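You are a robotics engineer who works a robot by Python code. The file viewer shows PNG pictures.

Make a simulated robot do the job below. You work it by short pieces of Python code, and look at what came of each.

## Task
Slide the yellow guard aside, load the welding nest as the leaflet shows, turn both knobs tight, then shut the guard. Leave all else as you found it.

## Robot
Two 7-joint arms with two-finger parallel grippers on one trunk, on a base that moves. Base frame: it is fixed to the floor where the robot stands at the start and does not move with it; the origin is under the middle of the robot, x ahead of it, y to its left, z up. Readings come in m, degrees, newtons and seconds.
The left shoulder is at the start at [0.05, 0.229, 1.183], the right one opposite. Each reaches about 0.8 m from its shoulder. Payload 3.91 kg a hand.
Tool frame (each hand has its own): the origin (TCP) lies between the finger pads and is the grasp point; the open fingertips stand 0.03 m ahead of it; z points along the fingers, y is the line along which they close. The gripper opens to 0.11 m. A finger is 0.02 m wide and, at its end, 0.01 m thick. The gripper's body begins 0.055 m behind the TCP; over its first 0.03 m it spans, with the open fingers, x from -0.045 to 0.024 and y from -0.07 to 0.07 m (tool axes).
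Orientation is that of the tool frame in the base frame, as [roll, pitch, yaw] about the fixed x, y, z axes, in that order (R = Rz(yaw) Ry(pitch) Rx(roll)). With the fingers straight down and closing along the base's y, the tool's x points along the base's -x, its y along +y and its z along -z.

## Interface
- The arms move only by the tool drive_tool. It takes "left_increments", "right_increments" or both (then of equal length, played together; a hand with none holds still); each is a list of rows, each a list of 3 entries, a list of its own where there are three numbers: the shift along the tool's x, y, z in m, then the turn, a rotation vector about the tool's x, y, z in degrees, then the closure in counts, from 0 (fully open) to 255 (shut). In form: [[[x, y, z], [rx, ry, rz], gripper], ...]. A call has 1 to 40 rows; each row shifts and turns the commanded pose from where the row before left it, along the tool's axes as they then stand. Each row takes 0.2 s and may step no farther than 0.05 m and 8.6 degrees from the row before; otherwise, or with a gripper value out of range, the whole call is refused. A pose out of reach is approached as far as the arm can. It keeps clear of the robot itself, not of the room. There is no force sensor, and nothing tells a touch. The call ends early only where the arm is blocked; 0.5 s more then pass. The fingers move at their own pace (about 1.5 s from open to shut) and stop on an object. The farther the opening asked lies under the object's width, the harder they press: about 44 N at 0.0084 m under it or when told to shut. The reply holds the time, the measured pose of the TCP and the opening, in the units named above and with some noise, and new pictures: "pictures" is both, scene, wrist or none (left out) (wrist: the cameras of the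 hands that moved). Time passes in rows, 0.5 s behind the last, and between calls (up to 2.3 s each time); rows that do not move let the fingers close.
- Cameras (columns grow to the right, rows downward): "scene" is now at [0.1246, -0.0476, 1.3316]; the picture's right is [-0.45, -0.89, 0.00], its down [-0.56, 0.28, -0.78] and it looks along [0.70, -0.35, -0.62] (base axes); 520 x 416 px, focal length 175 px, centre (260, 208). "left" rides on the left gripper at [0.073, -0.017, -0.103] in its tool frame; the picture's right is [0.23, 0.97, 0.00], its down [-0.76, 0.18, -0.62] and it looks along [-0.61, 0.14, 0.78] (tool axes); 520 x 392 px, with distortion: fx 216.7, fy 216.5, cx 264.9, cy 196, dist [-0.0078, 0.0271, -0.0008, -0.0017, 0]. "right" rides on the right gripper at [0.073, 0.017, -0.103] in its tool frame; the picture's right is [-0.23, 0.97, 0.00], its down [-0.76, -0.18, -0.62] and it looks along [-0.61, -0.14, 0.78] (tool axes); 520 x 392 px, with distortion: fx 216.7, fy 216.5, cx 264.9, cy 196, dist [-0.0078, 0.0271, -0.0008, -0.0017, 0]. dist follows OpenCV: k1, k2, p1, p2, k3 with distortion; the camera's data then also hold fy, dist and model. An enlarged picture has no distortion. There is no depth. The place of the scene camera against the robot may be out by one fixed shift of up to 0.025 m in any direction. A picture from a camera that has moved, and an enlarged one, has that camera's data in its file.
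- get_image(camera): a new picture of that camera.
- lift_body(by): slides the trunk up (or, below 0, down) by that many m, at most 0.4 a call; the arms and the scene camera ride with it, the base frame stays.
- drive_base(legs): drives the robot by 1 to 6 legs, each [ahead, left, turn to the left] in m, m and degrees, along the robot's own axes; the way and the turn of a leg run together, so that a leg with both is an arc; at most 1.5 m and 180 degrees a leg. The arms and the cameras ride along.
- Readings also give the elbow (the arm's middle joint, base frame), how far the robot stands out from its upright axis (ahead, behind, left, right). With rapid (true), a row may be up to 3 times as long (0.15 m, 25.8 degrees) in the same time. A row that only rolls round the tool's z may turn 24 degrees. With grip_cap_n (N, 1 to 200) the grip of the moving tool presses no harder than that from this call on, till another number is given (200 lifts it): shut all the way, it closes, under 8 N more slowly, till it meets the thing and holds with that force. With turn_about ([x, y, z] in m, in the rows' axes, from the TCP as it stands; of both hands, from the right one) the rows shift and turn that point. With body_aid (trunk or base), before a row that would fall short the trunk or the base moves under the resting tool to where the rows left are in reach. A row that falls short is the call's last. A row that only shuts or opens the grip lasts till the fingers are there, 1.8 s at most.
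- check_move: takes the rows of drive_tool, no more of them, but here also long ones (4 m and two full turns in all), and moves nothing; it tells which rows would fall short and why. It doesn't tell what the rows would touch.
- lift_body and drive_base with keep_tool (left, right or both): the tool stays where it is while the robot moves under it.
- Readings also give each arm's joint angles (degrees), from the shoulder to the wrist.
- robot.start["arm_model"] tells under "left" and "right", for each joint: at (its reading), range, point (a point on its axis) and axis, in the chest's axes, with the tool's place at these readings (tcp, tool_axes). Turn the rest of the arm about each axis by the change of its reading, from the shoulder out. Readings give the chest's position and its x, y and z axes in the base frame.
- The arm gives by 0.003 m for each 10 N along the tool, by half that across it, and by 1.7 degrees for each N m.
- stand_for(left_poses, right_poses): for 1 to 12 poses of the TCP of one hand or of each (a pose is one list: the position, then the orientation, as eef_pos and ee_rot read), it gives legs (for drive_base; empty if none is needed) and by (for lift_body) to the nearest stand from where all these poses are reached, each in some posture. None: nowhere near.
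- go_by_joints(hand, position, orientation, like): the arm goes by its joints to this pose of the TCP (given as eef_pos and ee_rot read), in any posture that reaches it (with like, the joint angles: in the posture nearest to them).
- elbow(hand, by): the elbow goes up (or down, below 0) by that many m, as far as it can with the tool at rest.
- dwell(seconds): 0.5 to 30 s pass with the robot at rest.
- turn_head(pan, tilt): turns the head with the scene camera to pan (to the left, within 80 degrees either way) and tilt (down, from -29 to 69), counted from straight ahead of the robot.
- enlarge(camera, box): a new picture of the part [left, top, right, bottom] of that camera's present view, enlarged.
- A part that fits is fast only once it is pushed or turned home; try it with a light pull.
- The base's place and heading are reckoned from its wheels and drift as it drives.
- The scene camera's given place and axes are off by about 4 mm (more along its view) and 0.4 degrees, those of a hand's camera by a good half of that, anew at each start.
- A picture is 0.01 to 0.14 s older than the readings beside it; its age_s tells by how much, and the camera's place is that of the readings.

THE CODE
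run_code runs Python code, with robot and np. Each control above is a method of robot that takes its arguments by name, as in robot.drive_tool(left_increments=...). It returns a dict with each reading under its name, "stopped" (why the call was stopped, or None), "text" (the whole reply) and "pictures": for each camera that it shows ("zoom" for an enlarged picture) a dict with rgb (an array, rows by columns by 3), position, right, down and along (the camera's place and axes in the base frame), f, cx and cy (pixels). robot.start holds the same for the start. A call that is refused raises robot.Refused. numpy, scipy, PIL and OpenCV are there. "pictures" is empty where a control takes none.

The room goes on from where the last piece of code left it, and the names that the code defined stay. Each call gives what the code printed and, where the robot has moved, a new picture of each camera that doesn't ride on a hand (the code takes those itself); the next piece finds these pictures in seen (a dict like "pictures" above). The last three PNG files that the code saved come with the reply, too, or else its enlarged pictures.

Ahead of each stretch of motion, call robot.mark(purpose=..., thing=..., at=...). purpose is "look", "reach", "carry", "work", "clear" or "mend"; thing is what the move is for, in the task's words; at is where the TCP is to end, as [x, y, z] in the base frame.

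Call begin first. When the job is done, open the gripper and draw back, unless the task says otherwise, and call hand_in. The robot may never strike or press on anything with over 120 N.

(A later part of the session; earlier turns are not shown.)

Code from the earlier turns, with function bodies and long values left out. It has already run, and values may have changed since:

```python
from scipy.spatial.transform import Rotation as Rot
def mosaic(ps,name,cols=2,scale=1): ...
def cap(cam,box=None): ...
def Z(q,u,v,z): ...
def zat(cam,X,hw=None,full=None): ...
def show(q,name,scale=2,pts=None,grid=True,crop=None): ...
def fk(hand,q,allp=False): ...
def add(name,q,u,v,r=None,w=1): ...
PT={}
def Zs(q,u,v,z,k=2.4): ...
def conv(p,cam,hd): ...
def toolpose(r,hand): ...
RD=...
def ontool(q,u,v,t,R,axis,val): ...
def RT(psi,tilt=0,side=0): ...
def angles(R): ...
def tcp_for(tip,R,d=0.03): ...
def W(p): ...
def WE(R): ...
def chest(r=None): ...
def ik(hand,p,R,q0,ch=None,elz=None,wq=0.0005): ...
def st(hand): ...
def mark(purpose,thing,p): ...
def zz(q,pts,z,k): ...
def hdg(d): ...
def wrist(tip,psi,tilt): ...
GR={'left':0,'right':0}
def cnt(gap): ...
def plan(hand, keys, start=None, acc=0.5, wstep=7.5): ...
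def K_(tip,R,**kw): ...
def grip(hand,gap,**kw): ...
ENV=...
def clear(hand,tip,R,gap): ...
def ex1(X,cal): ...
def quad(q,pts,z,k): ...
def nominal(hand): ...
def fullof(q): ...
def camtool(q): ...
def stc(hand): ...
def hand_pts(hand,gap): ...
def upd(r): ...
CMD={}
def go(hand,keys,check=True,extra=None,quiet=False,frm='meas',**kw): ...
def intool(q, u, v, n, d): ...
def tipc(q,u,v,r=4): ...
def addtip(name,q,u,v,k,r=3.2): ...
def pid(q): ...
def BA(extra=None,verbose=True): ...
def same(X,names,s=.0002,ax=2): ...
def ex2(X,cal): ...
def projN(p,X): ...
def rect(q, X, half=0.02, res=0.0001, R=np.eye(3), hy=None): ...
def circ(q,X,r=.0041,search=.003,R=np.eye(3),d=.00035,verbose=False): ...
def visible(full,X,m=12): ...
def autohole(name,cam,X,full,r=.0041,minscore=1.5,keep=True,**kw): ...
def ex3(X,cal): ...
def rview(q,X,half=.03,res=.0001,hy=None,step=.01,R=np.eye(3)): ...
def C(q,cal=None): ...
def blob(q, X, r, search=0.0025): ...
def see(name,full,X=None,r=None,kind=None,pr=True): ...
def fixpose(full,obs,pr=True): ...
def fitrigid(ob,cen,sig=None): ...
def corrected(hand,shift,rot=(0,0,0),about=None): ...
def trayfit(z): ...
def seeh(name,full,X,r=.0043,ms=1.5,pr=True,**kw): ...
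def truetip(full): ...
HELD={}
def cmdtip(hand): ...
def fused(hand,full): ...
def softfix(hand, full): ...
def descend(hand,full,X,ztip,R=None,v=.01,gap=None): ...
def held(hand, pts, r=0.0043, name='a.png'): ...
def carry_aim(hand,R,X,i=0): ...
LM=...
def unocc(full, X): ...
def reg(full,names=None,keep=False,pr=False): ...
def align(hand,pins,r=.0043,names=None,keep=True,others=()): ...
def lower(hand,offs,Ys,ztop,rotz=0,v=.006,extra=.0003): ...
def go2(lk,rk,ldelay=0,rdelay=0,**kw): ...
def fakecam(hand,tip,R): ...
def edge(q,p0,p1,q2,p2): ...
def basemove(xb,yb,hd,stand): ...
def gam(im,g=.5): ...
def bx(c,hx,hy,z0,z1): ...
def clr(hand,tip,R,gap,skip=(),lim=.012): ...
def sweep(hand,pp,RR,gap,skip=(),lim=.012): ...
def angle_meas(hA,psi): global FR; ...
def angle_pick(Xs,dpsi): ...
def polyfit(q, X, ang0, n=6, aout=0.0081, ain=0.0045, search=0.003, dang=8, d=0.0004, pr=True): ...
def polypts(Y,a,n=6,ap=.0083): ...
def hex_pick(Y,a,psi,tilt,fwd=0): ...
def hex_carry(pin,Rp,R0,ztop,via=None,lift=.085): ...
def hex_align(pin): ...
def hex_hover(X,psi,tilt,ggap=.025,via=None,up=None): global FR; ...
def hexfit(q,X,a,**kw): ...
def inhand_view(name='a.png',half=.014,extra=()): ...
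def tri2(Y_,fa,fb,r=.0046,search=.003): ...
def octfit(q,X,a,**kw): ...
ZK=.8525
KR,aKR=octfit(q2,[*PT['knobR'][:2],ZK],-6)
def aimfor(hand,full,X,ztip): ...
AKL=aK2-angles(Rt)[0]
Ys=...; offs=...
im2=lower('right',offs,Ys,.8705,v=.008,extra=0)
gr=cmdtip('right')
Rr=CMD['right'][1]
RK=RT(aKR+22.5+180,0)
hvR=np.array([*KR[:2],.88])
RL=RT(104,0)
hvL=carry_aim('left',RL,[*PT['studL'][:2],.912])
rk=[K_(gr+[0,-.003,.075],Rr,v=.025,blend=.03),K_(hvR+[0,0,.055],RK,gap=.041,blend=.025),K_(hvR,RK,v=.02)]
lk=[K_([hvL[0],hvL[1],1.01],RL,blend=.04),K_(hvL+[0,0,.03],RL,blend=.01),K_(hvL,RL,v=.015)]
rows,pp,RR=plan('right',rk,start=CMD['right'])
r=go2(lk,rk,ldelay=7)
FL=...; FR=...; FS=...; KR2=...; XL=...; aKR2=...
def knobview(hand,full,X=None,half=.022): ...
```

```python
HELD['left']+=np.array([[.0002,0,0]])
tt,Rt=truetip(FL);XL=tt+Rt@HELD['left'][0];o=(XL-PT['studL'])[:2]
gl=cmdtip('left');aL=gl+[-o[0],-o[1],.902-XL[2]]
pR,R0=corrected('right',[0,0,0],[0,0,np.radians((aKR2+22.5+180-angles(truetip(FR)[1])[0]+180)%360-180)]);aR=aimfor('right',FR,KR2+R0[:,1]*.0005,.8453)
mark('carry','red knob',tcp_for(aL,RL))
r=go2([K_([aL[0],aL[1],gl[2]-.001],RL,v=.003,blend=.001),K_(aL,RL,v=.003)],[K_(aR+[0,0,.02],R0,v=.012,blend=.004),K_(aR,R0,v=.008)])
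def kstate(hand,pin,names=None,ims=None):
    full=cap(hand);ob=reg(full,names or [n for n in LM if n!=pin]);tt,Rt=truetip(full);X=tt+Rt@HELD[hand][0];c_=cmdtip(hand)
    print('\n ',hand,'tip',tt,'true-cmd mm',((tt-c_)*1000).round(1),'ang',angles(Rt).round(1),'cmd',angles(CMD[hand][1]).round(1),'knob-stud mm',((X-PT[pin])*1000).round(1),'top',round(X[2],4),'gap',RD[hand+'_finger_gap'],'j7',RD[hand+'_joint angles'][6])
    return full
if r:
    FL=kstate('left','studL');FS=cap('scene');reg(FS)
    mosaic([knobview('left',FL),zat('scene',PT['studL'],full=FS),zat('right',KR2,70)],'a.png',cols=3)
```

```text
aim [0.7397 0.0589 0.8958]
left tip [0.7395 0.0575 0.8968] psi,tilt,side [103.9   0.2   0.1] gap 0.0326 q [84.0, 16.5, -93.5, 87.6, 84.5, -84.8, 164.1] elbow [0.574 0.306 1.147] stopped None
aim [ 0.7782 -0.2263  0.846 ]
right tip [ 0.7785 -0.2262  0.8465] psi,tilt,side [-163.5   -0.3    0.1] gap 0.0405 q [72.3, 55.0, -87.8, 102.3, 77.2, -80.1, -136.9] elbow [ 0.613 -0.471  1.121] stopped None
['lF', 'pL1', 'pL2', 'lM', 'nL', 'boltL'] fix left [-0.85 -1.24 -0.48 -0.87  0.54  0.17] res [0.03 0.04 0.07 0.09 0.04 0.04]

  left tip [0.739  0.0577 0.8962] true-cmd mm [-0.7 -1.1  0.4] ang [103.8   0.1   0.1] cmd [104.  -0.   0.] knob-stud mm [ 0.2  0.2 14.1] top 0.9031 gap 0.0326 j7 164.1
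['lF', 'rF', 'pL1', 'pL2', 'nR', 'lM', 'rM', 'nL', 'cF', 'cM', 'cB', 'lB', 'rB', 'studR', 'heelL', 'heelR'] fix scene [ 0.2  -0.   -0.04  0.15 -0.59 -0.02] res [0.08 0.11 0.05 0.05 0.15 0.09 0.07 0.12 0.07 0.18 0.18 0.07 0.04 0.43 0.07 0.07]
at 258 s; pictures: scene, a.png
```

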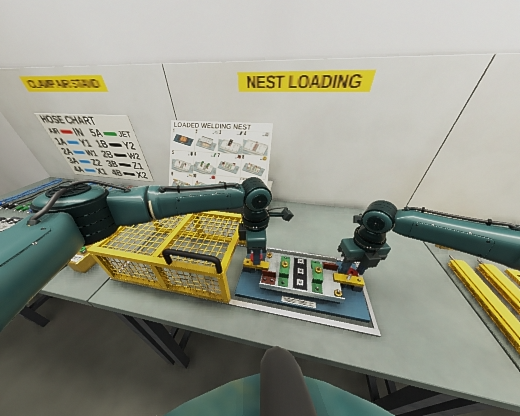

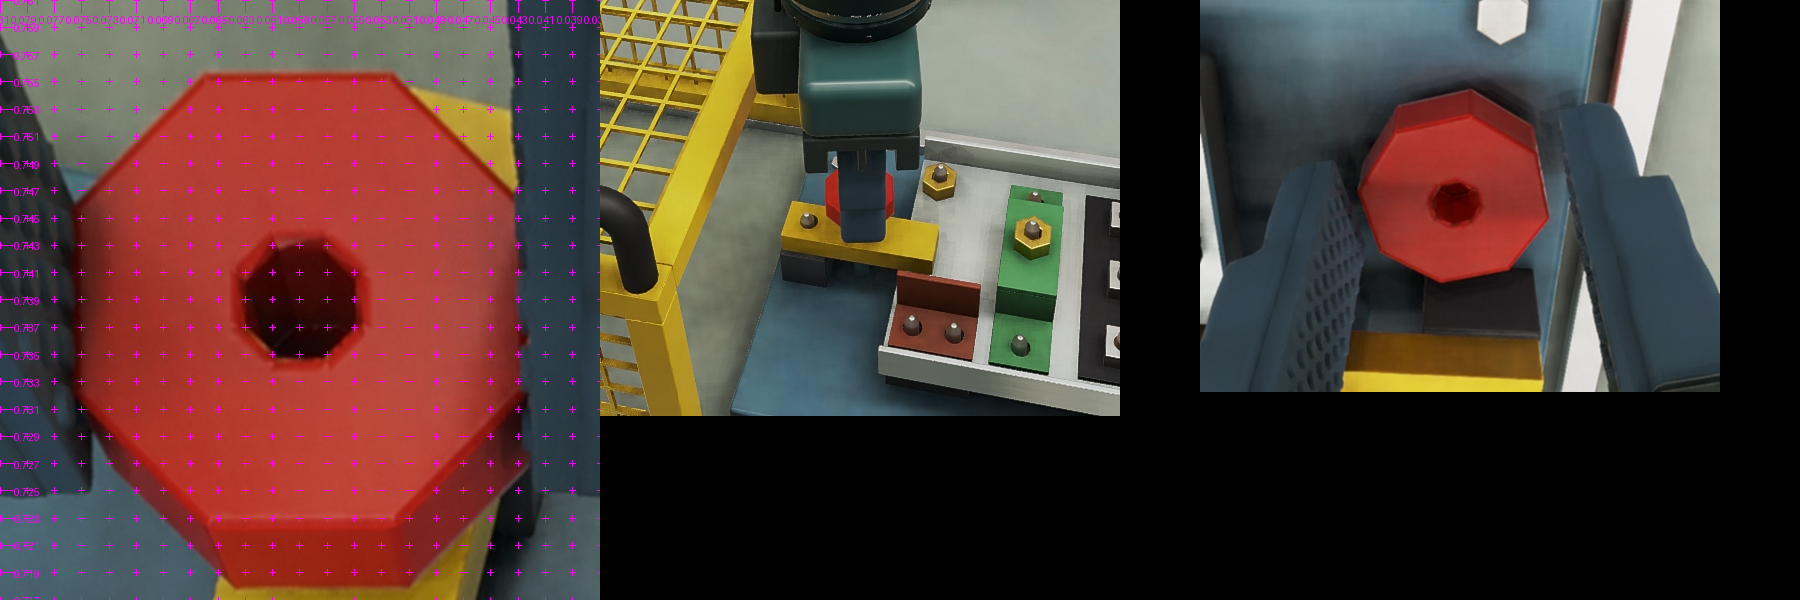

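```python
grip('right',0,grip_cap_n=40)
FR=cap('right');reg(FR);tt,Rt=truetip(FR);q=zat('right',KR2,60,full=FR);K2,aK2=octfit(q,KR2,aKR2)
o=seeh('k',FR,K2,r=.0045,ms=0);Kh=Z(o[1],o[2],o[3],ZK)
HELD['right']=np.array([Rt.T@((K2+Kh)/2-tt)]);AKR=aK2-angles(Rt)[0];print(HELD['right']*1000,AKR)
mosaic([knobview('right',FR)],'a.png',cols=1)
for ps in (225,230,235,240):
    R=RT(ps,0);q_,e,ea,el=ik('right',tcp_for([.74,-.2056,.9],R),R,RD['right_joint angles'],elz=1.14);print(ps,q_.round(0),e)
```

```text
right tip [ 0.7785 -0.2262  0.8464] psi,tilt,side [-163.5   -0.3    0.1] gap 0.0323 q [72.3, 55.0, -87.8, 102.3, 77.2, -80.0, -136.9] elbow [ 0.613 -0.471  1.121] stopped None
['rM', 'cM', 'pR1', 'pR2', 'rB'] fix right [ 1.75 -0.86 -0.39 -0.13 -0.28 -0.67] res [0.03 0.15 0.06 0.07 0.09]
  poly [ 0.05 -0.7 ] corner at -5.3 s 3.8
  k right [0.41 0.14] s 3.2 r 4.4
[[-1.6076 -0.3156 -6.991 ]] 158.16325702741182
225 [  78.   57.  -86.  114.   81.  -87. -157.] 9.74895287720567e-08
230 [  78.   57.  -86.  114.   81.  -87. -162.] 1.1497021598130689e-07
235 [  78.   57.  -86.  114.   81.  -87. -167.] 1.3480950818242156e-07
240 [  78.   57.  -86.  114.   81.  -87. -172.] 1.561175219911664e-07
at 259 s; pictures: scene, a.png
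```

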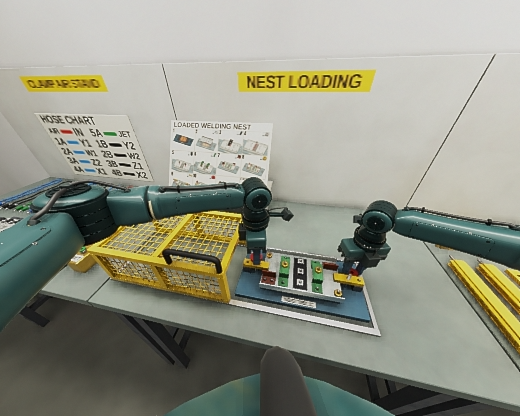

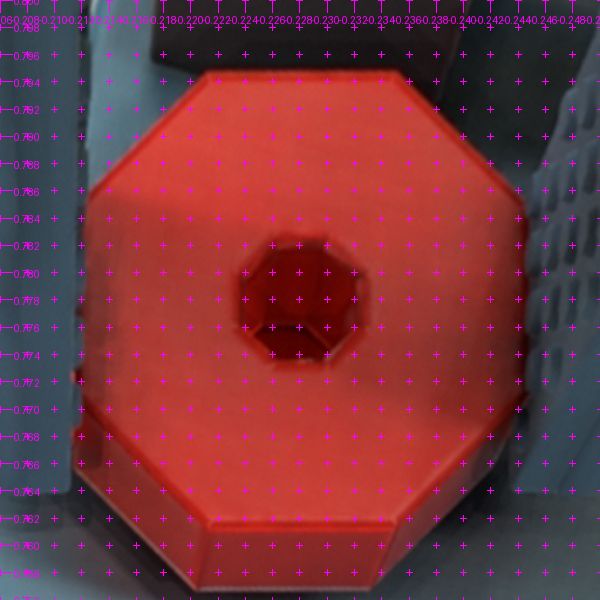

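```python
HELD['right']+=np.array([[0,-.00015,0]])
gr=cmdtip('right');Rp=RT(230,0);hv=carry_aim('right',Rp,[*PT['studR'][:2],.912])
mark('carry','red knob',tcp_for(hv-[0,0,.01],Rp))
r=go('right',[K_(gr+[0,0,.075],R0,v=.02,blend=.02),K_(hv+[0,0,.015],Rp,v=.02,blend=.01),K_(hv,Rp,v=.012)],frm='cmd')
if r:
    FR=kstate('right','studR');FS=cap('scene');reg(FS);tt,Rt=truetip(FR);XR=tt+Rt@HELD['right'][0]
    mosaic([knobview('right',FR),show(zat('scene',PT['studR'],full=FS),None,1,pts=polypts(XR,angles(Rt)[0]+AKR,n=8,ap=.0165)+[PT['studR']]),FR],'a.png',cols=3)
```

```text
11 rows; aim [ 0.7411 -0.2046  0.905 ]
right tip [ 0.7426 -0.2042  0.905 ] psi,tilt,side [-130.2    0.2   -0.2] gap 0.0323 q [76.7, 55.9, -85.0, 112.7, 81.0, -87.5, -161.7] elbow [ 0.615 -0.472  1.143] stopped None
   by camera [ 0.7416 -0.203   0.9052] [-130.18    0.08    0.07]
['rF', 'nR', 'rM', 'cF', 'cM', 'pR1', 'pR2'] fix right [ 1.28 -1.39 -0.03 -0.43 -0.66  0.13] res [0.09 0.05 0.06 0.05 0.1  0.02 0.04]

  right tip [ 0.743  -0.2045  0.9051] true-cmd mm [1.8 0.2 0.1] ang [-130.2    0.1    0.1] cmd [-130.   -0.    0.] knob-stud mm [ 1.8  0.2 23.1] top 0.9121 gap 0.0323 j7 -161.7
['lF', 'rF', 'pL1', 'pL2', 'nR', 'lM', 'rM', 'nL', 'cF', 'cM', 'cB', 'lB', 'rB', 'heelL', 'heelR'] fix scene [ 0.16  0.05  0.03 -0.02 -0.61 -0.03] res [0.06 0.12 0.02 0.08 0.07 0.06 0.03 0.14 0.05 0.11 0.19 0.06 0.06 0.11 0.04]
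at 261 s; pictures: scene, a.png
```

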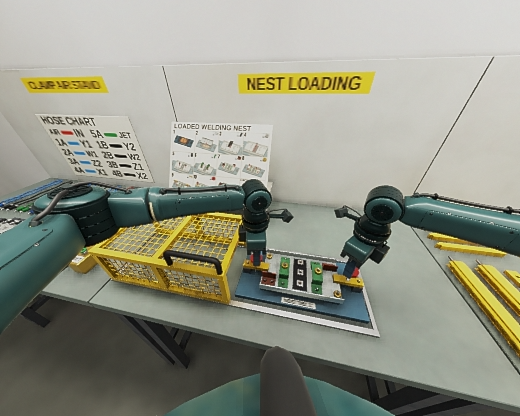

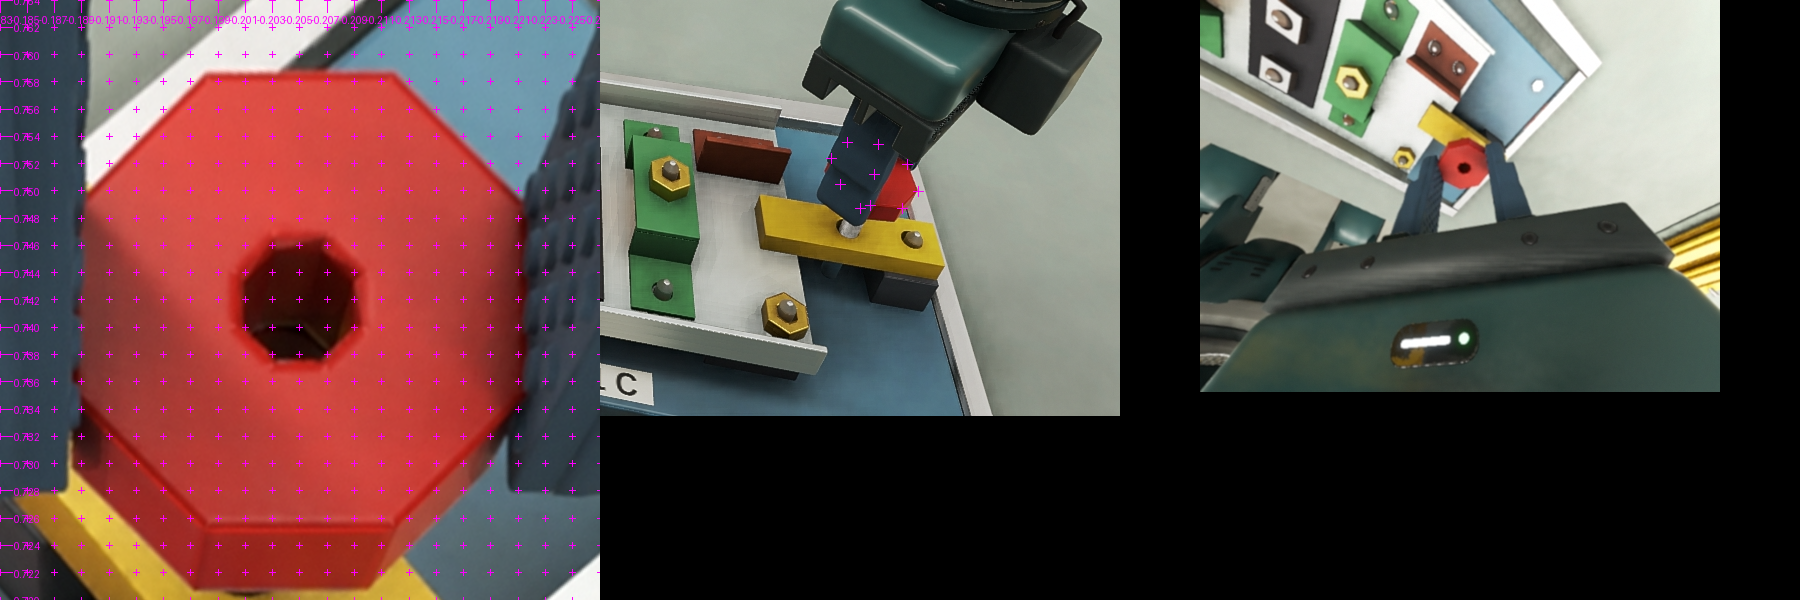

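```python
o=(XR-PT['studR'])[:2];gr=cmdtip('right');aR=gr+[-o[0],-o[1],.899-XR[2]]
gl=cmdtip('left');aL=gl+[0,0,-.003]
r=go2([K_(aL,RL,v=.002)],[K_([aR[0],aR[1],gr[2]-.001],Rp,v=.003,blend=.001),K_(aR,Rp,v=.003)],ldelay=3)
FL=kstate('left','studL');FR=kstate('right','studR');FS=cap('scene');reg(FS)
mosaic([knobview('left',FL),knobview('right',FR),zat('scene',PT['studL'],full=FS),zat('scene',PT['studR'],full=FS)],'a.png')
```

```text
aim [0.7397 0.0589 0.8928]
left tip [0.7399 0.0569 0.8919] psi,tilt,side [103.9   0.2   0.1] gap 0.0326 q [83.2, 16.4, -93.9, 87.2, 83.8, -84.0, 164.0] elbow [0.575 0.304 1.149] stopped None
aim [ 0.7393 -0.2048  0.8919]
right tip [ 0.7391 -0.204   0.8929] psi,tilt,side [-130.2    0.2   -0.2] gap 0.0323 q [75.3, 55.9, -85.7, 112.8, 79.5, -86.1, -161.5] elbow [ 0.613 -0.475  1.137] stopped None
['lF', 'pL1', 'pL2', 'lM', 'nL', 'boltL'] fix left [-0.47 -0.39  0.33 -0.39  0.13 -0.71] res [0.06 0.03 0.04 0.06 0.05 0.11]

  left tip [0.7392 0.0578 0.8929] true-cmd mm [-0.5 -1.1  0.1] ang [103.8   0.1   0.2] cmd [104.  -0.   0.] knob-stud mm [ 0.4  0.2 10.8] top 0.8998 gap 0.0326 j7 164.0
['rF', 'nR', 'rM', 'cF', 'pR1', 'pR2'] fix right [ 0.71 -0.96 -0.11 -0.36 -0.4   0.23] res [0.07 0.05 0.02 0.06 0.02 0.03]

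  right tip [ 0.7405 -0.2053  0.8922] true-cmd mm [ 1.2 -0.4  0.3] ang [-130.2    0.1    0.1] cmd [-130.   -0.    0.] knob-stud mm [-0.6 -0.6 10.2] top 0.8992 gap 0.0323 j7 -161.5
['lF', 'rF', 'pL1', 'pL2', 'nR', 'lM', 'rM', 'nL', 'cF', 'cM', 'cB', 'lB', 'rB', 'heelL', 'heelR'] fix scene [ 0.11  0.05  0.06 -0.04 -0.57 -0.08] res [0.05 0.11 0.02 0.09 0.08 0.08 0.05 0.14 0.06 0.11 0.17 0.07 0.07 0.12 0.04]
at 263 s; pictures: scene, a.png
```

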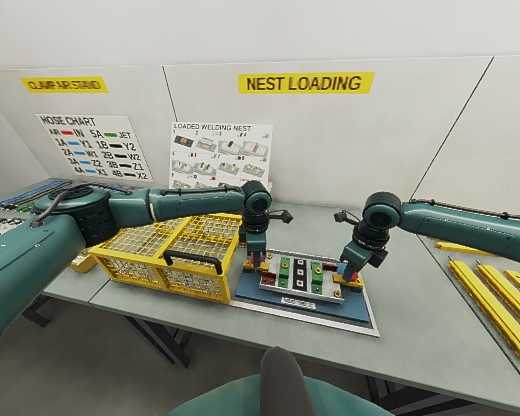

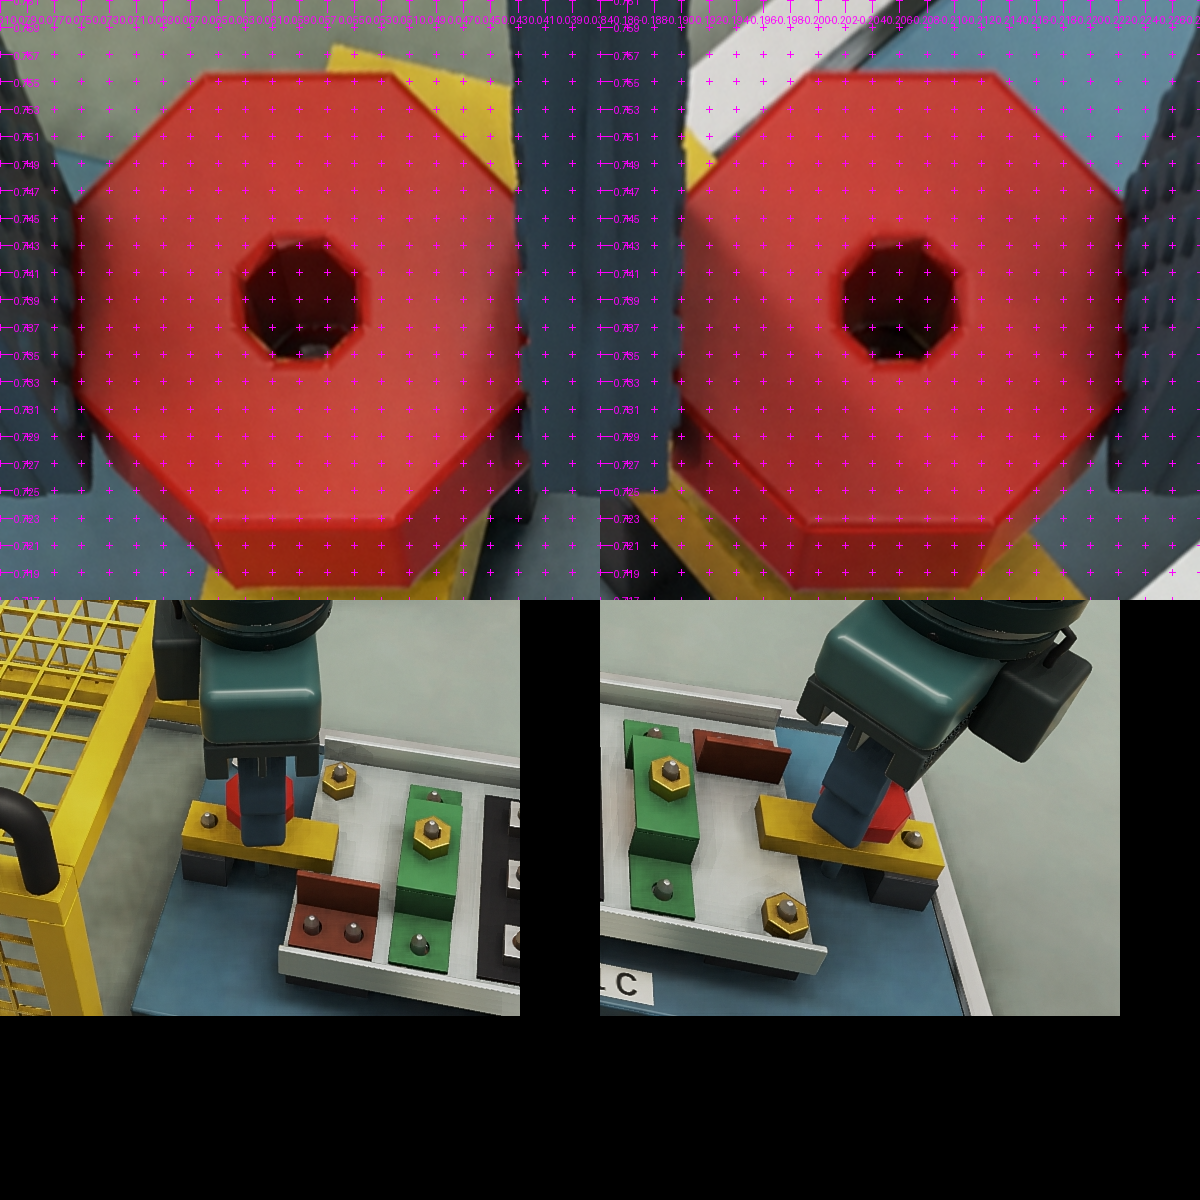

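```python
aL=cmdtip('left')+[-.0002,0,-.0045];aR=cmdtip('right')+[.0004,.0004,-.004]
r=go2([K_(aL,RL,v=.002)],[K_(aR,Rp,v=.002)])
FL=kstate('left','studL');FR=kstate('right','studR');FS=cap('scene');reg(FS)
mosaic([knobview('left',FL),knobview('right',FR)],'a.png')
```

```text
aim [0.7395 0.0589 0.8883]
left tip [0.7397 0.0584 0.8898] psi,tilt,side [103.9   0.2   0.1] gap 0.0326 q [82.9, 16.4, -94.0, 87.1, 83.5, -83.9, 163.9] elbow [0.574 0.306 1.144] stopped None
aim [ 0.7397 -0.2044  0.8879]
right tip [ 0.7398 -0.2034  0.889 ] psi,tilt,side [-130.2    0.2   -0.2] gap 0.0323 q [76.6, 55.9, -87.9, 112.7, 79.7, -84.8, -161.4] elbow [ 0.608 -0.474  1.14 ] stopped None
['lF', 'pL1', 'pL2', 'lM', 'nL', 'boltL'] fix left [-0.44 -0.15 -0.16 -0.45  0.04 -0.81] res [0.04 0.05 0.03 0.08 0.05 0.11]

  left tip [0.7392 0.0581 0.8888] true-cmd mm [-0.3 -0.8  0.5] ang [103.8   0.1   0.2] cmd [104.  -0.   0.] knob-stud mm [0.5 0.5 6.7] top 0.8957 gap 0.0326 j7 163.9
['rF', 'nR', 'rM', 'cF', 'pR1', 'pR2'] fix right [-0.14 -0.51 -0.42 -0.14 -0.26  0.19] res [0.1  0.05 0.09 0.05 0.04 0.01]

  right tip [ 0.7406 -0.2053  0.8875] true-cmd mm [ 0.8 -0.9 -0.3] ang [-130.2    0.2    0. ] cmd [-130.   -0.    0.] knob-stud mm [-0.6 -0.7  5.5] top 0.8945 gap 0.0323 j7 -161.4
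['lF', 'rF', 'pL1', 'pL2', 'nR', 'lM', 'rM', 'nL', 'cF', 'cM', 'cB', 'lB', 'rB', 'heelL', 'heelR'] fix scene [ 0.06 -0.01  0.12  0.03 -0.66  0.02] res [0.02 0.05 0.05 0.05 0.1  0.06 0.07 0.13 0.05 0.1  0.18 0.14 0.06 0.1  0.07]
at 264 s; pictures: scene, a.png
```

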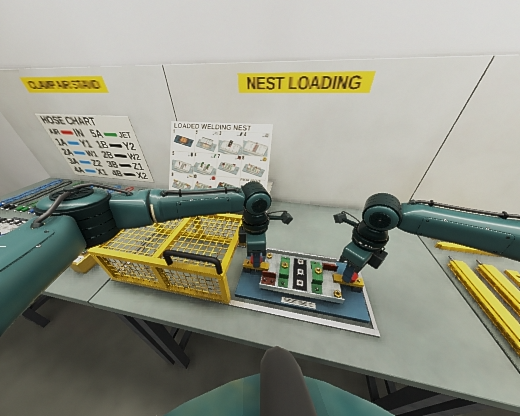

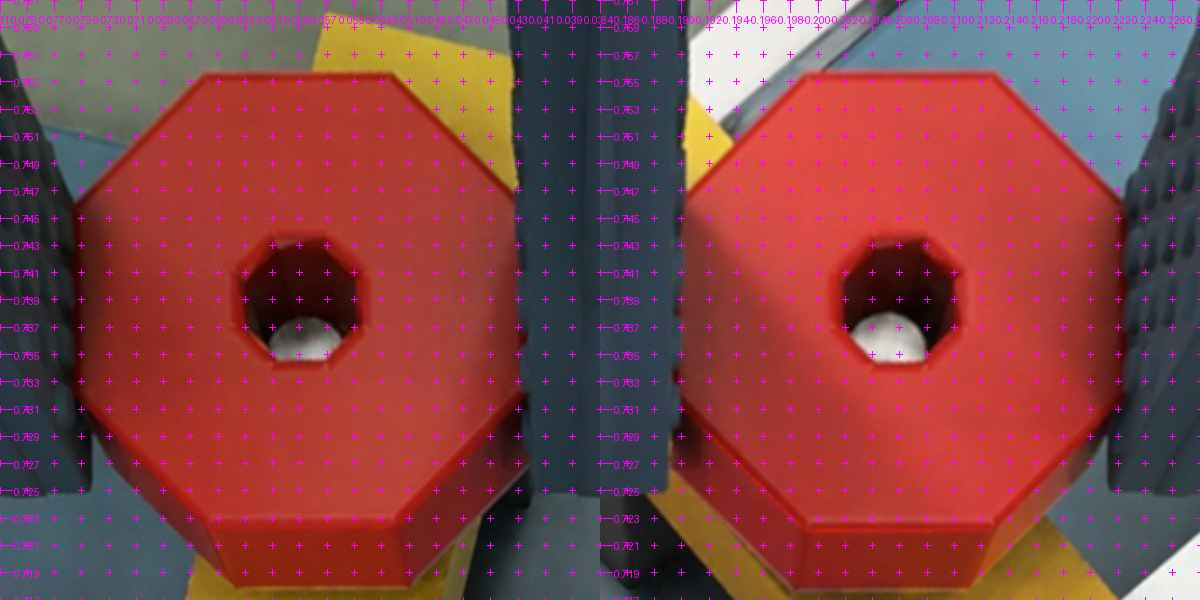

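```python
aL=cmdtip('left')+[-.0002,-.0002,-.0045];aR=cmdtip('right')+[.0003,.0003,-.0035]
r=go2([K_(aL,RL,v=.002)],[K_(aR,Rp,v=.002)])
FL=kstate('left','studL');FR=kstate('right','studR');FS=cap('scene');reg(FS)
mosaic([knobview('left',FL),knobview('right',FR)],'a.png')
```

```text
aim [0.7393 0.0587 0.8838]
left tip [0.7385 0.0572 0.8861] psi,tilt,side [103.9   0.2   0.1] gap 0.0326 q [82.6, 16.3, -94.2, 87.0, 83.3, -83.6, 163.9] elbow [0.574 0.307 1.142] stopped None
aim [ 0.74   -0.2041  0.8844]
right tip [ 0.7416 -0.2052  0.8854] psi,tilt,side [-130.3    0.2    0.1] gap 0.0323 q [76.3, 55.8, -88.0, 112.5, 79.3, -84.6, -161.3] elbow [ 0.613 -0.474  1.14 ] stopped None
['lF', 'pL1', 'pL2', 'lM', 'nL', 'boltL', 'heelL'] fix left [ 0.11 -0.06 -0.37 -0.16 -0.65  0.36] res [0.05 0.07 0.05 0.04 0.12 0.22 0.56]

  left tip [0.7386 0.0576 0.8854] true-cmd mm [-0.6 -1.   1.6] ang [103.8   0.    0.1] cmd [104.  -0.   0.] knob-stud mm [-0.1  0.1  3.4] top 0.8923 gap 0.0326 j7 163.9
['rF', 'nR', 'rM', 'cF', 'pR1', 'pR2'] fix right [ 0.3  -1.49 -0.09 -0.33 -0.26 -0.01] res [0.1  0.05 0.08 0.11 0.06 0.03]

  right tip [ 0.7411 -0.205   0.8855] true-cmd mm [ 1.  -0.9  1.1] ang [-130.2    0.1    0.2] cmd [-130.   -0.    0.] knob-stud mm [-0.1 -0.3  3.5] top 0.8925 gap 0.0323 j7 -161.3
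['lF', 'rF', 'pL1', 'pL2', 'nR', 'lM', 'rM', 'nL', 'cF', 'cM', 'cB', 'lB', 'rB', 'heelL', 'heelR'] fix scene [ 0.22 -0.03 -0.01 -0.03 -0.53  0.07] res [0.06 0.11 0.02 0.07 0.08 0.02 0.02 0.13 0.03 0.14 0.14 0.1  0.01 0.09 0.08]
at 264 s; pictures: scene, a.png
```

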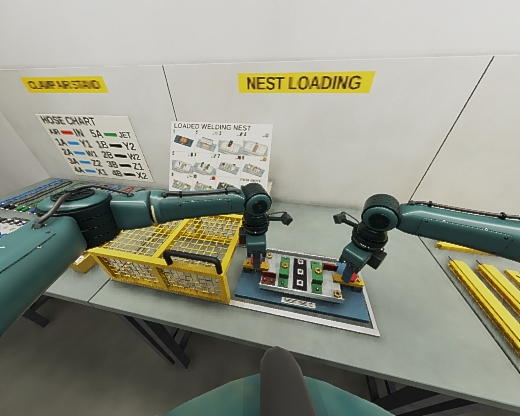

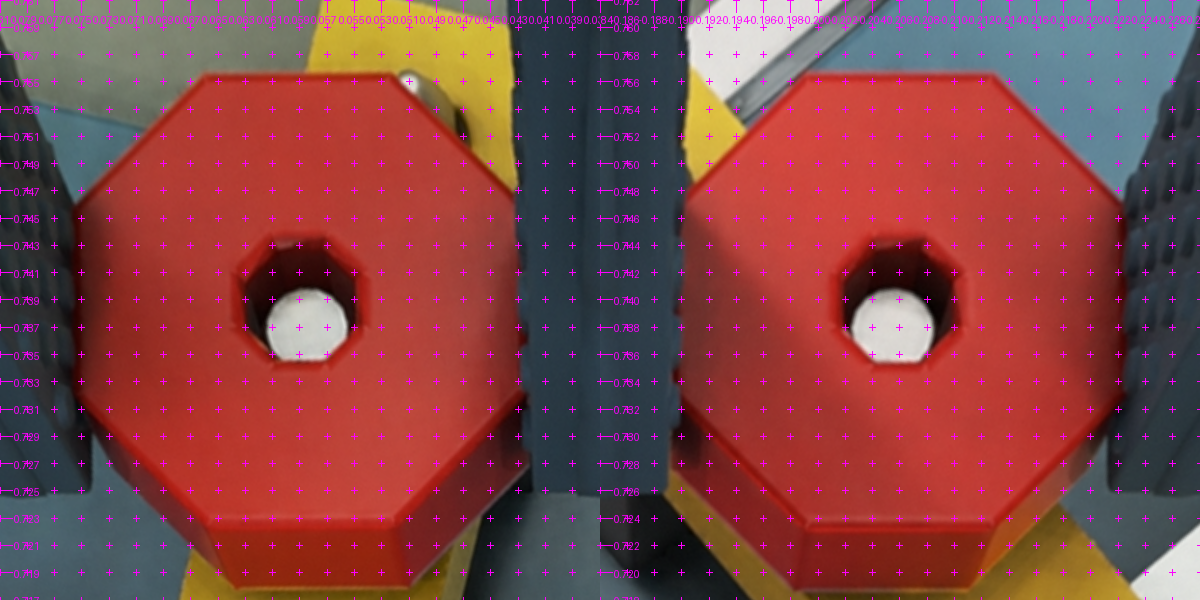

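```python
for ps in range(104,-230,-15):
    R=RT(ps,0);t_=np.array([*PT['studL'][:2],.8875])-R@HELD['left'][0];c_=clr('left',t_,R,.033,['studL'],.012)
    c_={k:v for k,v in c_.items() if k in('guard','handle','angFLu','heelL')}
    print(ps,c_,end=' | ')
print()
def steps(deg,mx=15):
    n=max(1,int(np.ceil(abs(deg)/mx)));w=np.ones(n+(2 if n>=3 else 0))
    if n>=3: w[0]=w[-1]=.4;w[1]=w[-2]=.8
    return w/w.sum()*deg
def spin_rows(hand,deg,dz=0,mx=8.2,gap=None,axis=None):
    # roll clockwise (seen from above) about the knob's axis, feeding down by dz
    h=np.array([*(HELD[hand][0][:2] if axis is None else axis),0]);rows=[];t,R=CMD[hand];g=GR[hand] if gap is None else cnt(gap)
    for d in steps(deg,mx):
        Q=Rot.from_euler('z',d,degrees=True).as_matrix();s=h-Q@h+[0,0,dz*d/deg]
        rows.append([s.tolist(),[0,0,float(d)],int(g)]);t=t+R@s;R=R@Q
    return rows,(t,R)
def play(L=None,Rr=None,**kw):
    a={};n=max(len(x[0]) for x in (L,Rr) if x)
    for h,x in (('left',L),('right',Rr)):
        if x: a[h+'_increments']=x[0]+[[[0,0,0],[0,0,0],x[0][-1][2]]]*(n-len(x[0]))
    c_=robot.check_move(**a)
    if 'every row is in reach' not in c_['text']: print('NOT MOVED:',c_['text']);return None
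    r=upd(robot.drive_tool(**a,**kw))
    for h,x in (('left',L),('right',Rr)):
        if x: CMD[h]=x[1];GR[h]=x[0][-1][2]
    print('stopped',r['stopped']);return r
def studdepth(hand,full):
    # depth of the stud tip below the knob's top face, from its apparent place in the bore
    tt,Rt=truetip(full);X=tt+Rt@HELD[hand][0];q=zat(hand,X,25,full=full);res=.00004;half=.008
    im=rect(q,X,half,res,Rot.from_euler('z',angles(Rt)[0],degrees=True).as_matrix()).astype(float)
    m=(im[...,1]>110)&(im[...,1]>im[...,0]*.75);ys,xs=np.nonzero(m)
    if len(ys)<50: return None
    c0=(im.shape[0]-1)/2;top=np.percentile(ys,.3);return round((c0-top)*res*1000,2),round((np.percentile(xs,99.5)-np.percentile(xs,.5))*res*1000,2)
print('stud edge',studdepth('left',FL),studdepth('right',FR))
mark('work','red knobs',CMD['left'][0])
r=play(spin_rows('left',90,.0004),spin_rows('right',90,.0004),grip_cap_n=40)
FL=kstate('left','studL');FR=kstate('right','studR');FS=cap('scene');reg(FS)
print('stud edge',studdepth('left',FL),studdepth('right',FR))
mosaic([knobview('left',FL),knobview('right',FR),zat('scene',PT['studL'],full=FS),zat('scene',PT['studR'],full=FS)],'a.png')
```

```text
104 {'angFLu': 0.006} | 89 {} | 74 {} | 59 {'guard': 0.004, 'heelL': 0.011} | 44 {'guard': 0.003, 'heelL': 0.007} | 29 {'guard': 0.003, 'heelL': 0.004} | 14 {'guard': 0.003, 'heelL': 0.004} | -1 {'guard': 0.003, 'heelL': 0.004} | -16 {'guard': 0.003, 'heelL': 0.004, 'angFLu': 0.009} | -31 {'guard': 0.003, 'handle': 0.003, 'heelL': 0.004, 'angFLu': 0.006} | -46 {'guard': 0.003, 'handle': 0.001, 'heelL': 0.006, 'angFLu': 0.007} | -61 {'guard': 0.004, 'handle': 0.009, 'heelL': 0.01, 'angFLu': 0.007} | -76 {'angFLu': 0.008} | -91 {} | -106 {} | -121 {'guard': 0.003, 'heelL': 0.009} | -136 {'guard': 0.003, 'heelL': 0.005}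 | -151 {'guard': 0.003, 'heelL': 0.004} | -166 {'guard': 0.003, 'heelL': 0.004} | -181 {'guard': 0.003, 'heelL': 0.004} | -196 {'guard': 0.003, 'heelL': 0.004, 'angFLu': 0.01} | -211 {'guard': 0.003, 'heelL': 0.005, 'angFLu': 0.005} | -226 {'guard': 0.003, 'heelL': 0.007, 'angFLu': 0.007} | 
stud edge (np.float64(0.54), np.float64(5.56)) (np.float64(0.5), np.float64(5.56))
stopped None
['lF', 'pL1', 'pL2', 'lM', 'nL', 'cM', 'cB', 'boltL', 'lB'] fix left [ 0.32 -0.37 -0.19 -1.17  0.19 -0.26] res [0.01 0.1  0.02 0.09 0.12 0.11 0.12 0.08 0.09]

  left tip [0.7379 0.0586 0.8853] true-cmd mm [-0.5 -1.1  2. ] ang [14.2  0.   0. ] cmd [14. -0.  0.] knob-stud mm [0.  0.  3.3] top 0.8922 gap 0.0321 j7 74.7
['nR', 'pR1', 'pR2', 'rB', 'heelR'] fix right [ 1.14 -0.58 -0.15 -0.36 -0.79 -0.13] res [0.22 0.11 0.05 0.09 0.16]

  right tip [ 0.7404 -0.2067  0.8848] true-cmd mm [ 0.8 -0.3  0.8] ang [139.8   0.    0.1] cmd [140.  -0.   0.] knob-stud mm [-0.3  0.2  2.7] top 0.8918 gap 0.0323 j7 -72.2
['lF', 'rF', 'pL1', 'pL2', 'nR', 'lM', 'rM', 'cF', 'cM', 'cB', 'boltL', 'lB', 'rB', 'studL', 'studR'] fix scene [-0.06 -0.22 -0.18  0.44 -1.09 -0.03] res [0.09 0.02 0.02 0.04 0.16 0.01 0.01 0.1  0.2  0.21 0.13 0.1  0.09 0.43 0.54]
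stud edge (np.float64(0.7), np.float64(5.32)) (np.float64(0.74), np.float64(5.6))
at 267 s; pictures: scene, a.png
```

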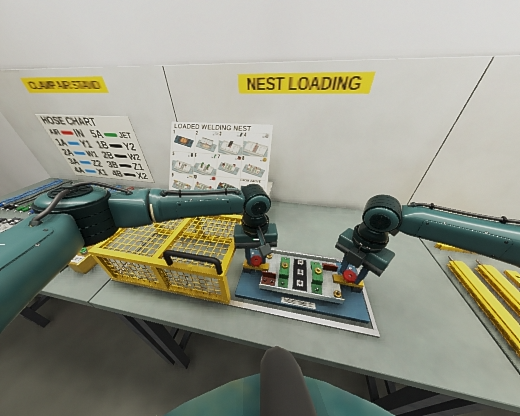

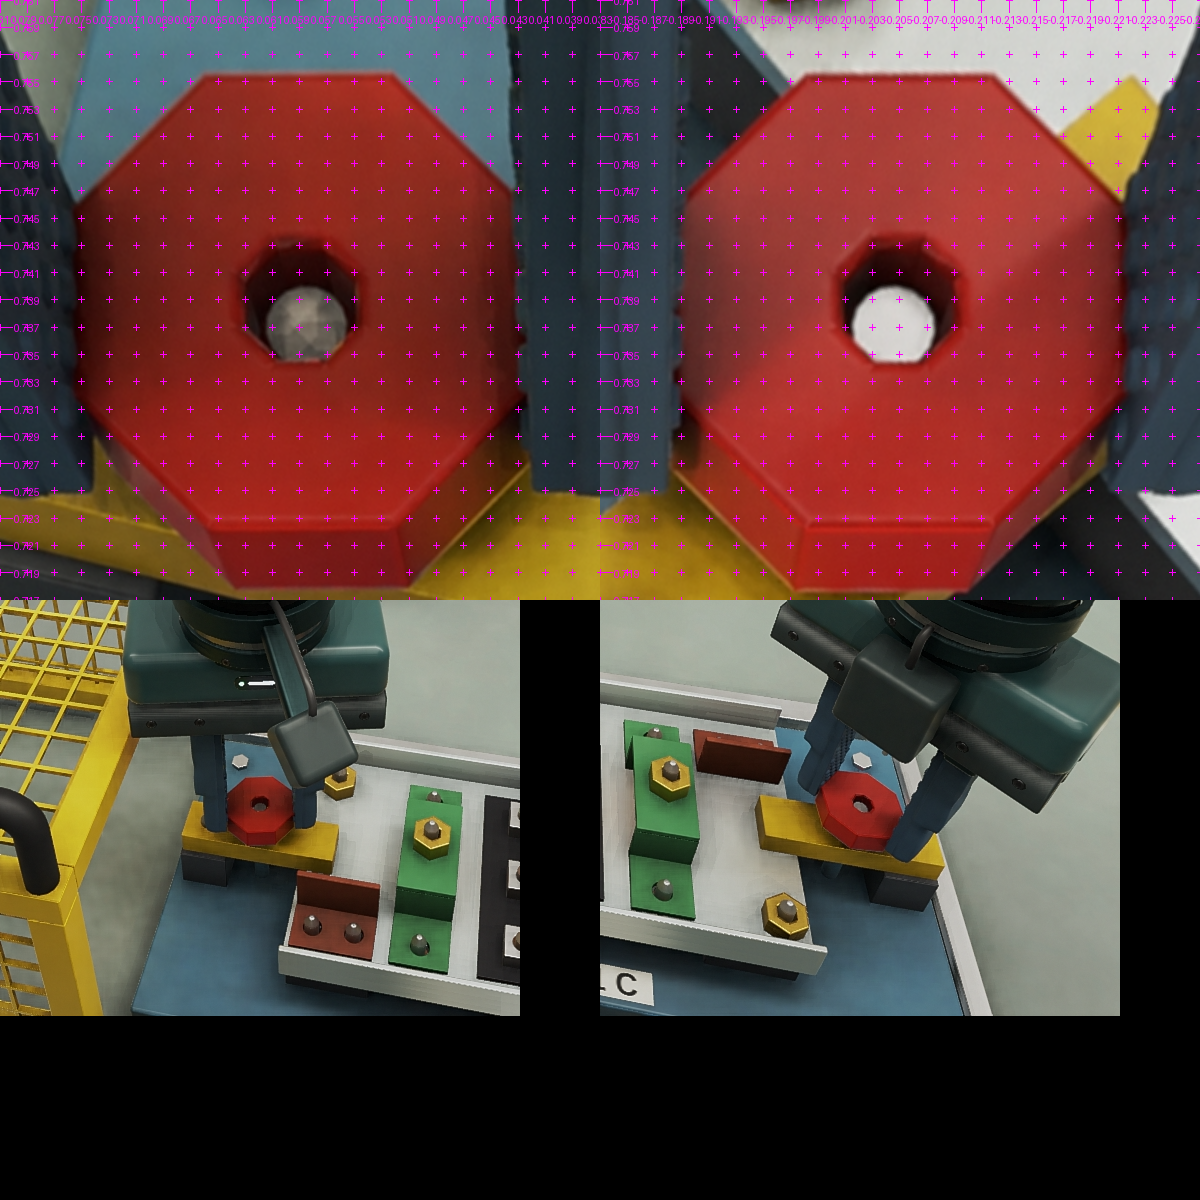

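```python
LM2=[n for n in LM if n not in('studL','studR')]
def kcheck(pics=True):
    global FL,FR,FS
    FL=kstate('left','studL',LM2);FR=kstate('right','studR',LM2)
    print('stud edge',studdepth('left',FL),studdepth('right',FR))
    for h in('left','right'):
        t,R=toolpose(RD,h);print(h,'lag deg',round(np.degrees(Rot.from_matrix(R.T@CMD[h][1]).as_rotvec()[2]),2),end='  ')
    if pics:
        FS=cap('scene');mosaic([knobview('left',FL),knobview('right',FR),zat('scene',PT['studL']+[-.03,.02,.05],full=FS),zat('scene',PT['studR'],full=FS)],'a.png',scale=.8)
r=play(spin_rows('left',80,.0001),spin_rows('right',80,.0003));kcheck()
```

```text
stopped None
['lF', 'pL1', 'pL2', 'nL', 'boltL', 'heelL'] fix left [ 0.66 -1.58  0.91 -0.49 -0.25 -0.39] res [0.06 0.06 0.05 0.07 0.1  0.29]

  left tip [0.7389 0.0594 0.885 ] true-cmd mm [-0.4 -1.2  1.7] ang [-66.  -0.   0.] cmd [-66.  -0.   0.] knob-stud mm [ 0.1 -0.   2.9] top 0.8919 gap 0.0321 j7 -5.6
['rF', 'nR', 'pR1', 'heelR'] fix right [ 0.57  0.34  0.27  0.13 -0.35  0.15] res [0.08 0.04 0.08 0.11]

  right tip [ 0.7388 -0.2065  0.8846] true-cmd mm [ 1.4 -0.3  0.9] ang [60.  -0.  -0.1] cmd [60. -0.  0.] knob-stud mm [0.2 0.2 2.6] top 0.8916 gap 0.0323 j7 7.5
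stud edge (np.float64(0.9), np.float64(5.6)) (np.float64(0.94), np.float64(5.6))
left lag deg -0.0  right lag deg 0.1
at 270 s; pictures: scene, a.png
```

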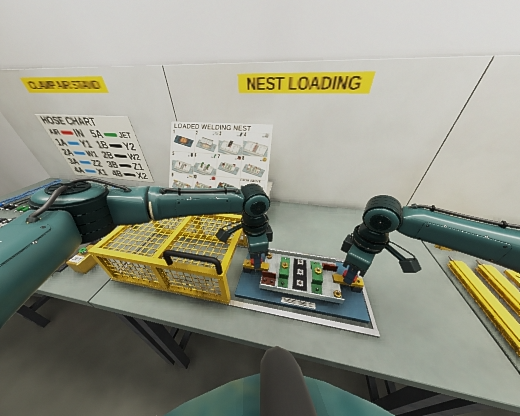

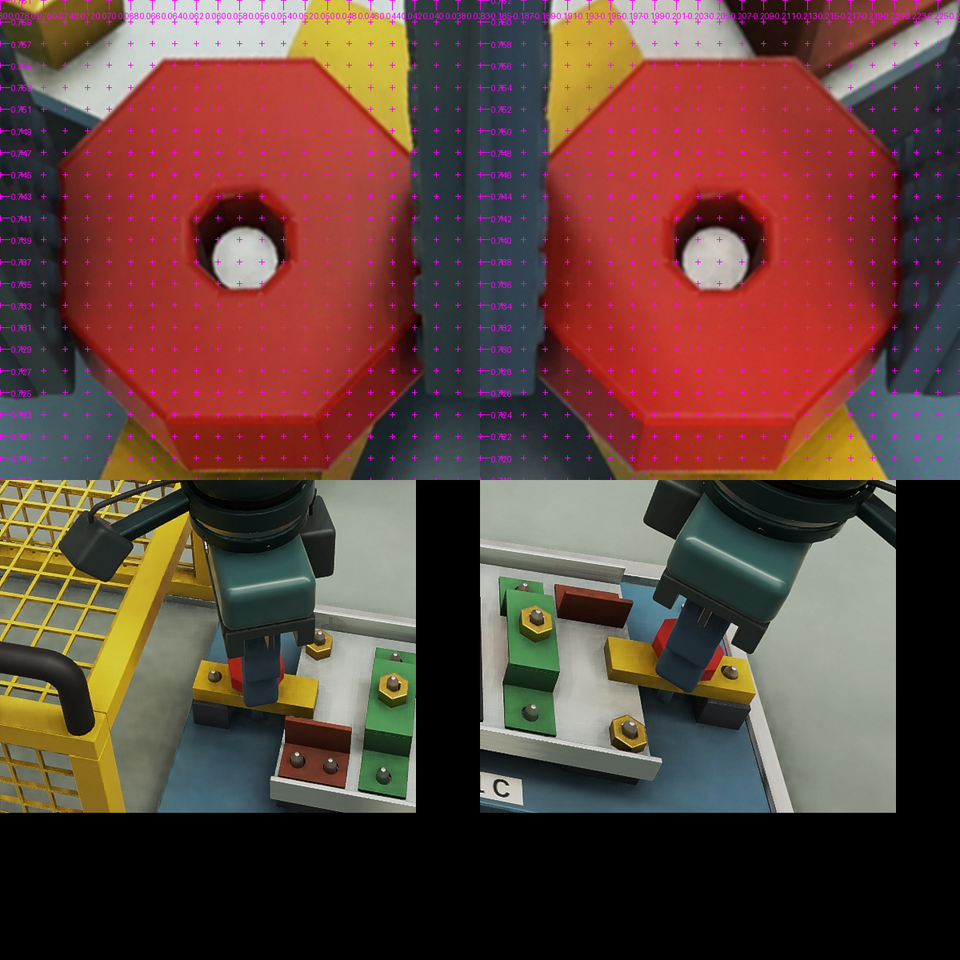

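```python
r=play(spin_rows('left',80,.0001),spin_rows('right',80,.0003));kcheck()
```

```text
stopped None
['pL1', 'nL', 'cB', 'boltL', 'lB', 'heelL'] fix left [-0.61 -2.4   0.37 -0.73  0.23  0.77] res [0.14 0.13 0.17 0.11 0.2  0.29]

  left tip [0.7399 0.0587 0.8848] true-cmd mm [-0.4 -1.2  1.7] ang [-145.8   -0.    -0. ] cmd [-146.   -0.    0.] knob-stud mm [ 0.1 -0.1  2.8] top 0.8918 gap 0.0321 j7 -85.5
['nR', 'rM', 'cM', 'cB', 'pR1', 'pR2', 'rB'] fix right [ 0.39 -0.91 -0.72  0.63  0.5   0.39] res [0.33 0.19 0.14 0.14 0.23 0.21 0.03]

  right tip [ 0.7385 -0.2048  0.8845] true-cmd mm [ 1.3 -0.8  1.1] ang [-19.9   0.3   0. ] cmd [-20.  -0.   0.] knob-stud mm [ 0.1 -0.2  2.5] top 0.8915 gap 0.0323 j7 87.4
stud edge (np.float64(1.1), np.float64(5.6)) (np.float64(1.1), np.float64(5.52))
left lag deg 0.3  right lag deg 0.1
at 273 s; pictures: scene, a.png
```

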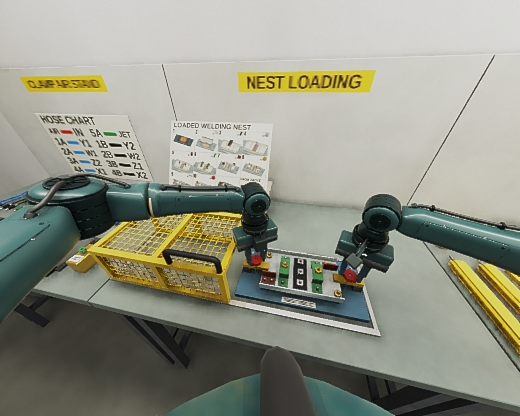

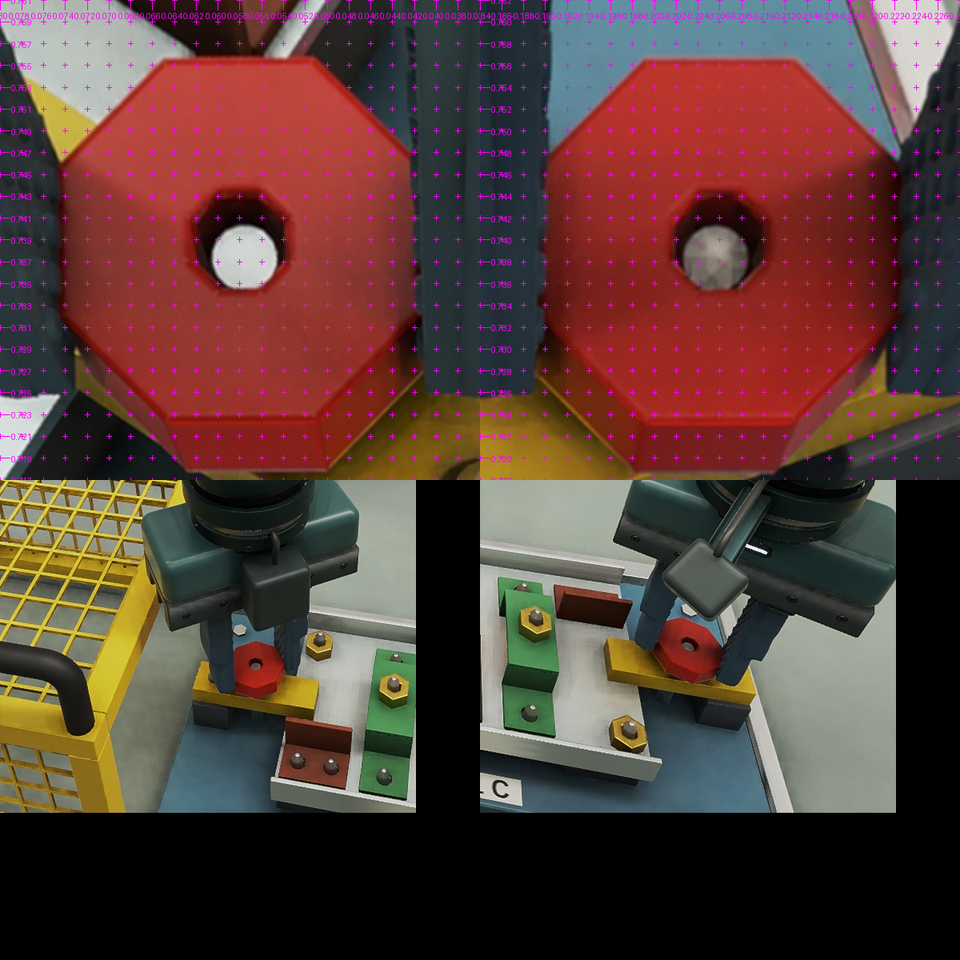

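```python
r=play(spin_rows('left',77,.0002),spin_rows('right',77,.0003));kcheck(False)
FS=cap('scene');reg(FS,LM2)
def sideview(pin,full,hw=None):
    X=np.array([*PT[pin][:2],.878]);q=zat(full['cam'],X,hw or 22,full=full);return gam(q['rgb']) if 0 else q['rgb']
mosaic([knobview('left',FL),knobview('right',FR),sideview('studL',FS),sideview('studR',FS)],'a.png',scale=.9)
```

```text
stopped None
['lF', 'pL1', 'pL2', 'lM', 'nL', 'cF', 'cM', 'boltL', 'lB'] fix left [-1.44  0.02  0.8  -1.1   0.15 -0.24] res [0.14 0.34 0.28 0.12 0.1  0.14 0.2  0.1  0.11]

  left tip [0.7393 0.0577 0.8844] true-cmd mm [-0.5 -1.1  1.4] ang [137.2  -0.1   0.1] cmd [137.  -0.   0.] knob-stud mm [0.  0.1 2.3] top 0.8913 gap 0.0321 j7 -162.5
['rF', 'nR', 'rM', 'pR1', 'pR2', 'heelR'] fix right [-0.26 -0.15 -0.25  0.27  0.24 -0.45] res [0.02 0.17 0.07 0.06 0.1  0.26]

  right tip [ 0.7403 -0.2045  0.8839] true-cmd mm [ 1.  -1.   0.8] ang [-96.8   0.1   0.2] cmd [-97.  -0.   0.] knob-stud mm [-0.1 -0.4  1.9] top 0.8909 gap 0.0323 j7 163.4
stud edge (np.float64(1.26), np.float64(5.64)) (np.float64(1.3), np.float64(5.68))
left lag deg 0.3  right lag deg 0.2  ['lF', 'rF', 'pL1', 'pL2', 'nR', 'lM', 'rM', 'nL', 'cF', 'cM', 'cB', 'lB', 'rB', 'heelL', 'heelR'] fix scene [-0.   -0.05  0.07 -0.11 -0.65  0.15] res [0.1  0.08 0.03 0.05 0.08 0.08 0.07 0.06 0.   0.08 0.19 0.1  0.08 0.11 0.07]
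at 275 s; pictures: scene, a.png
```

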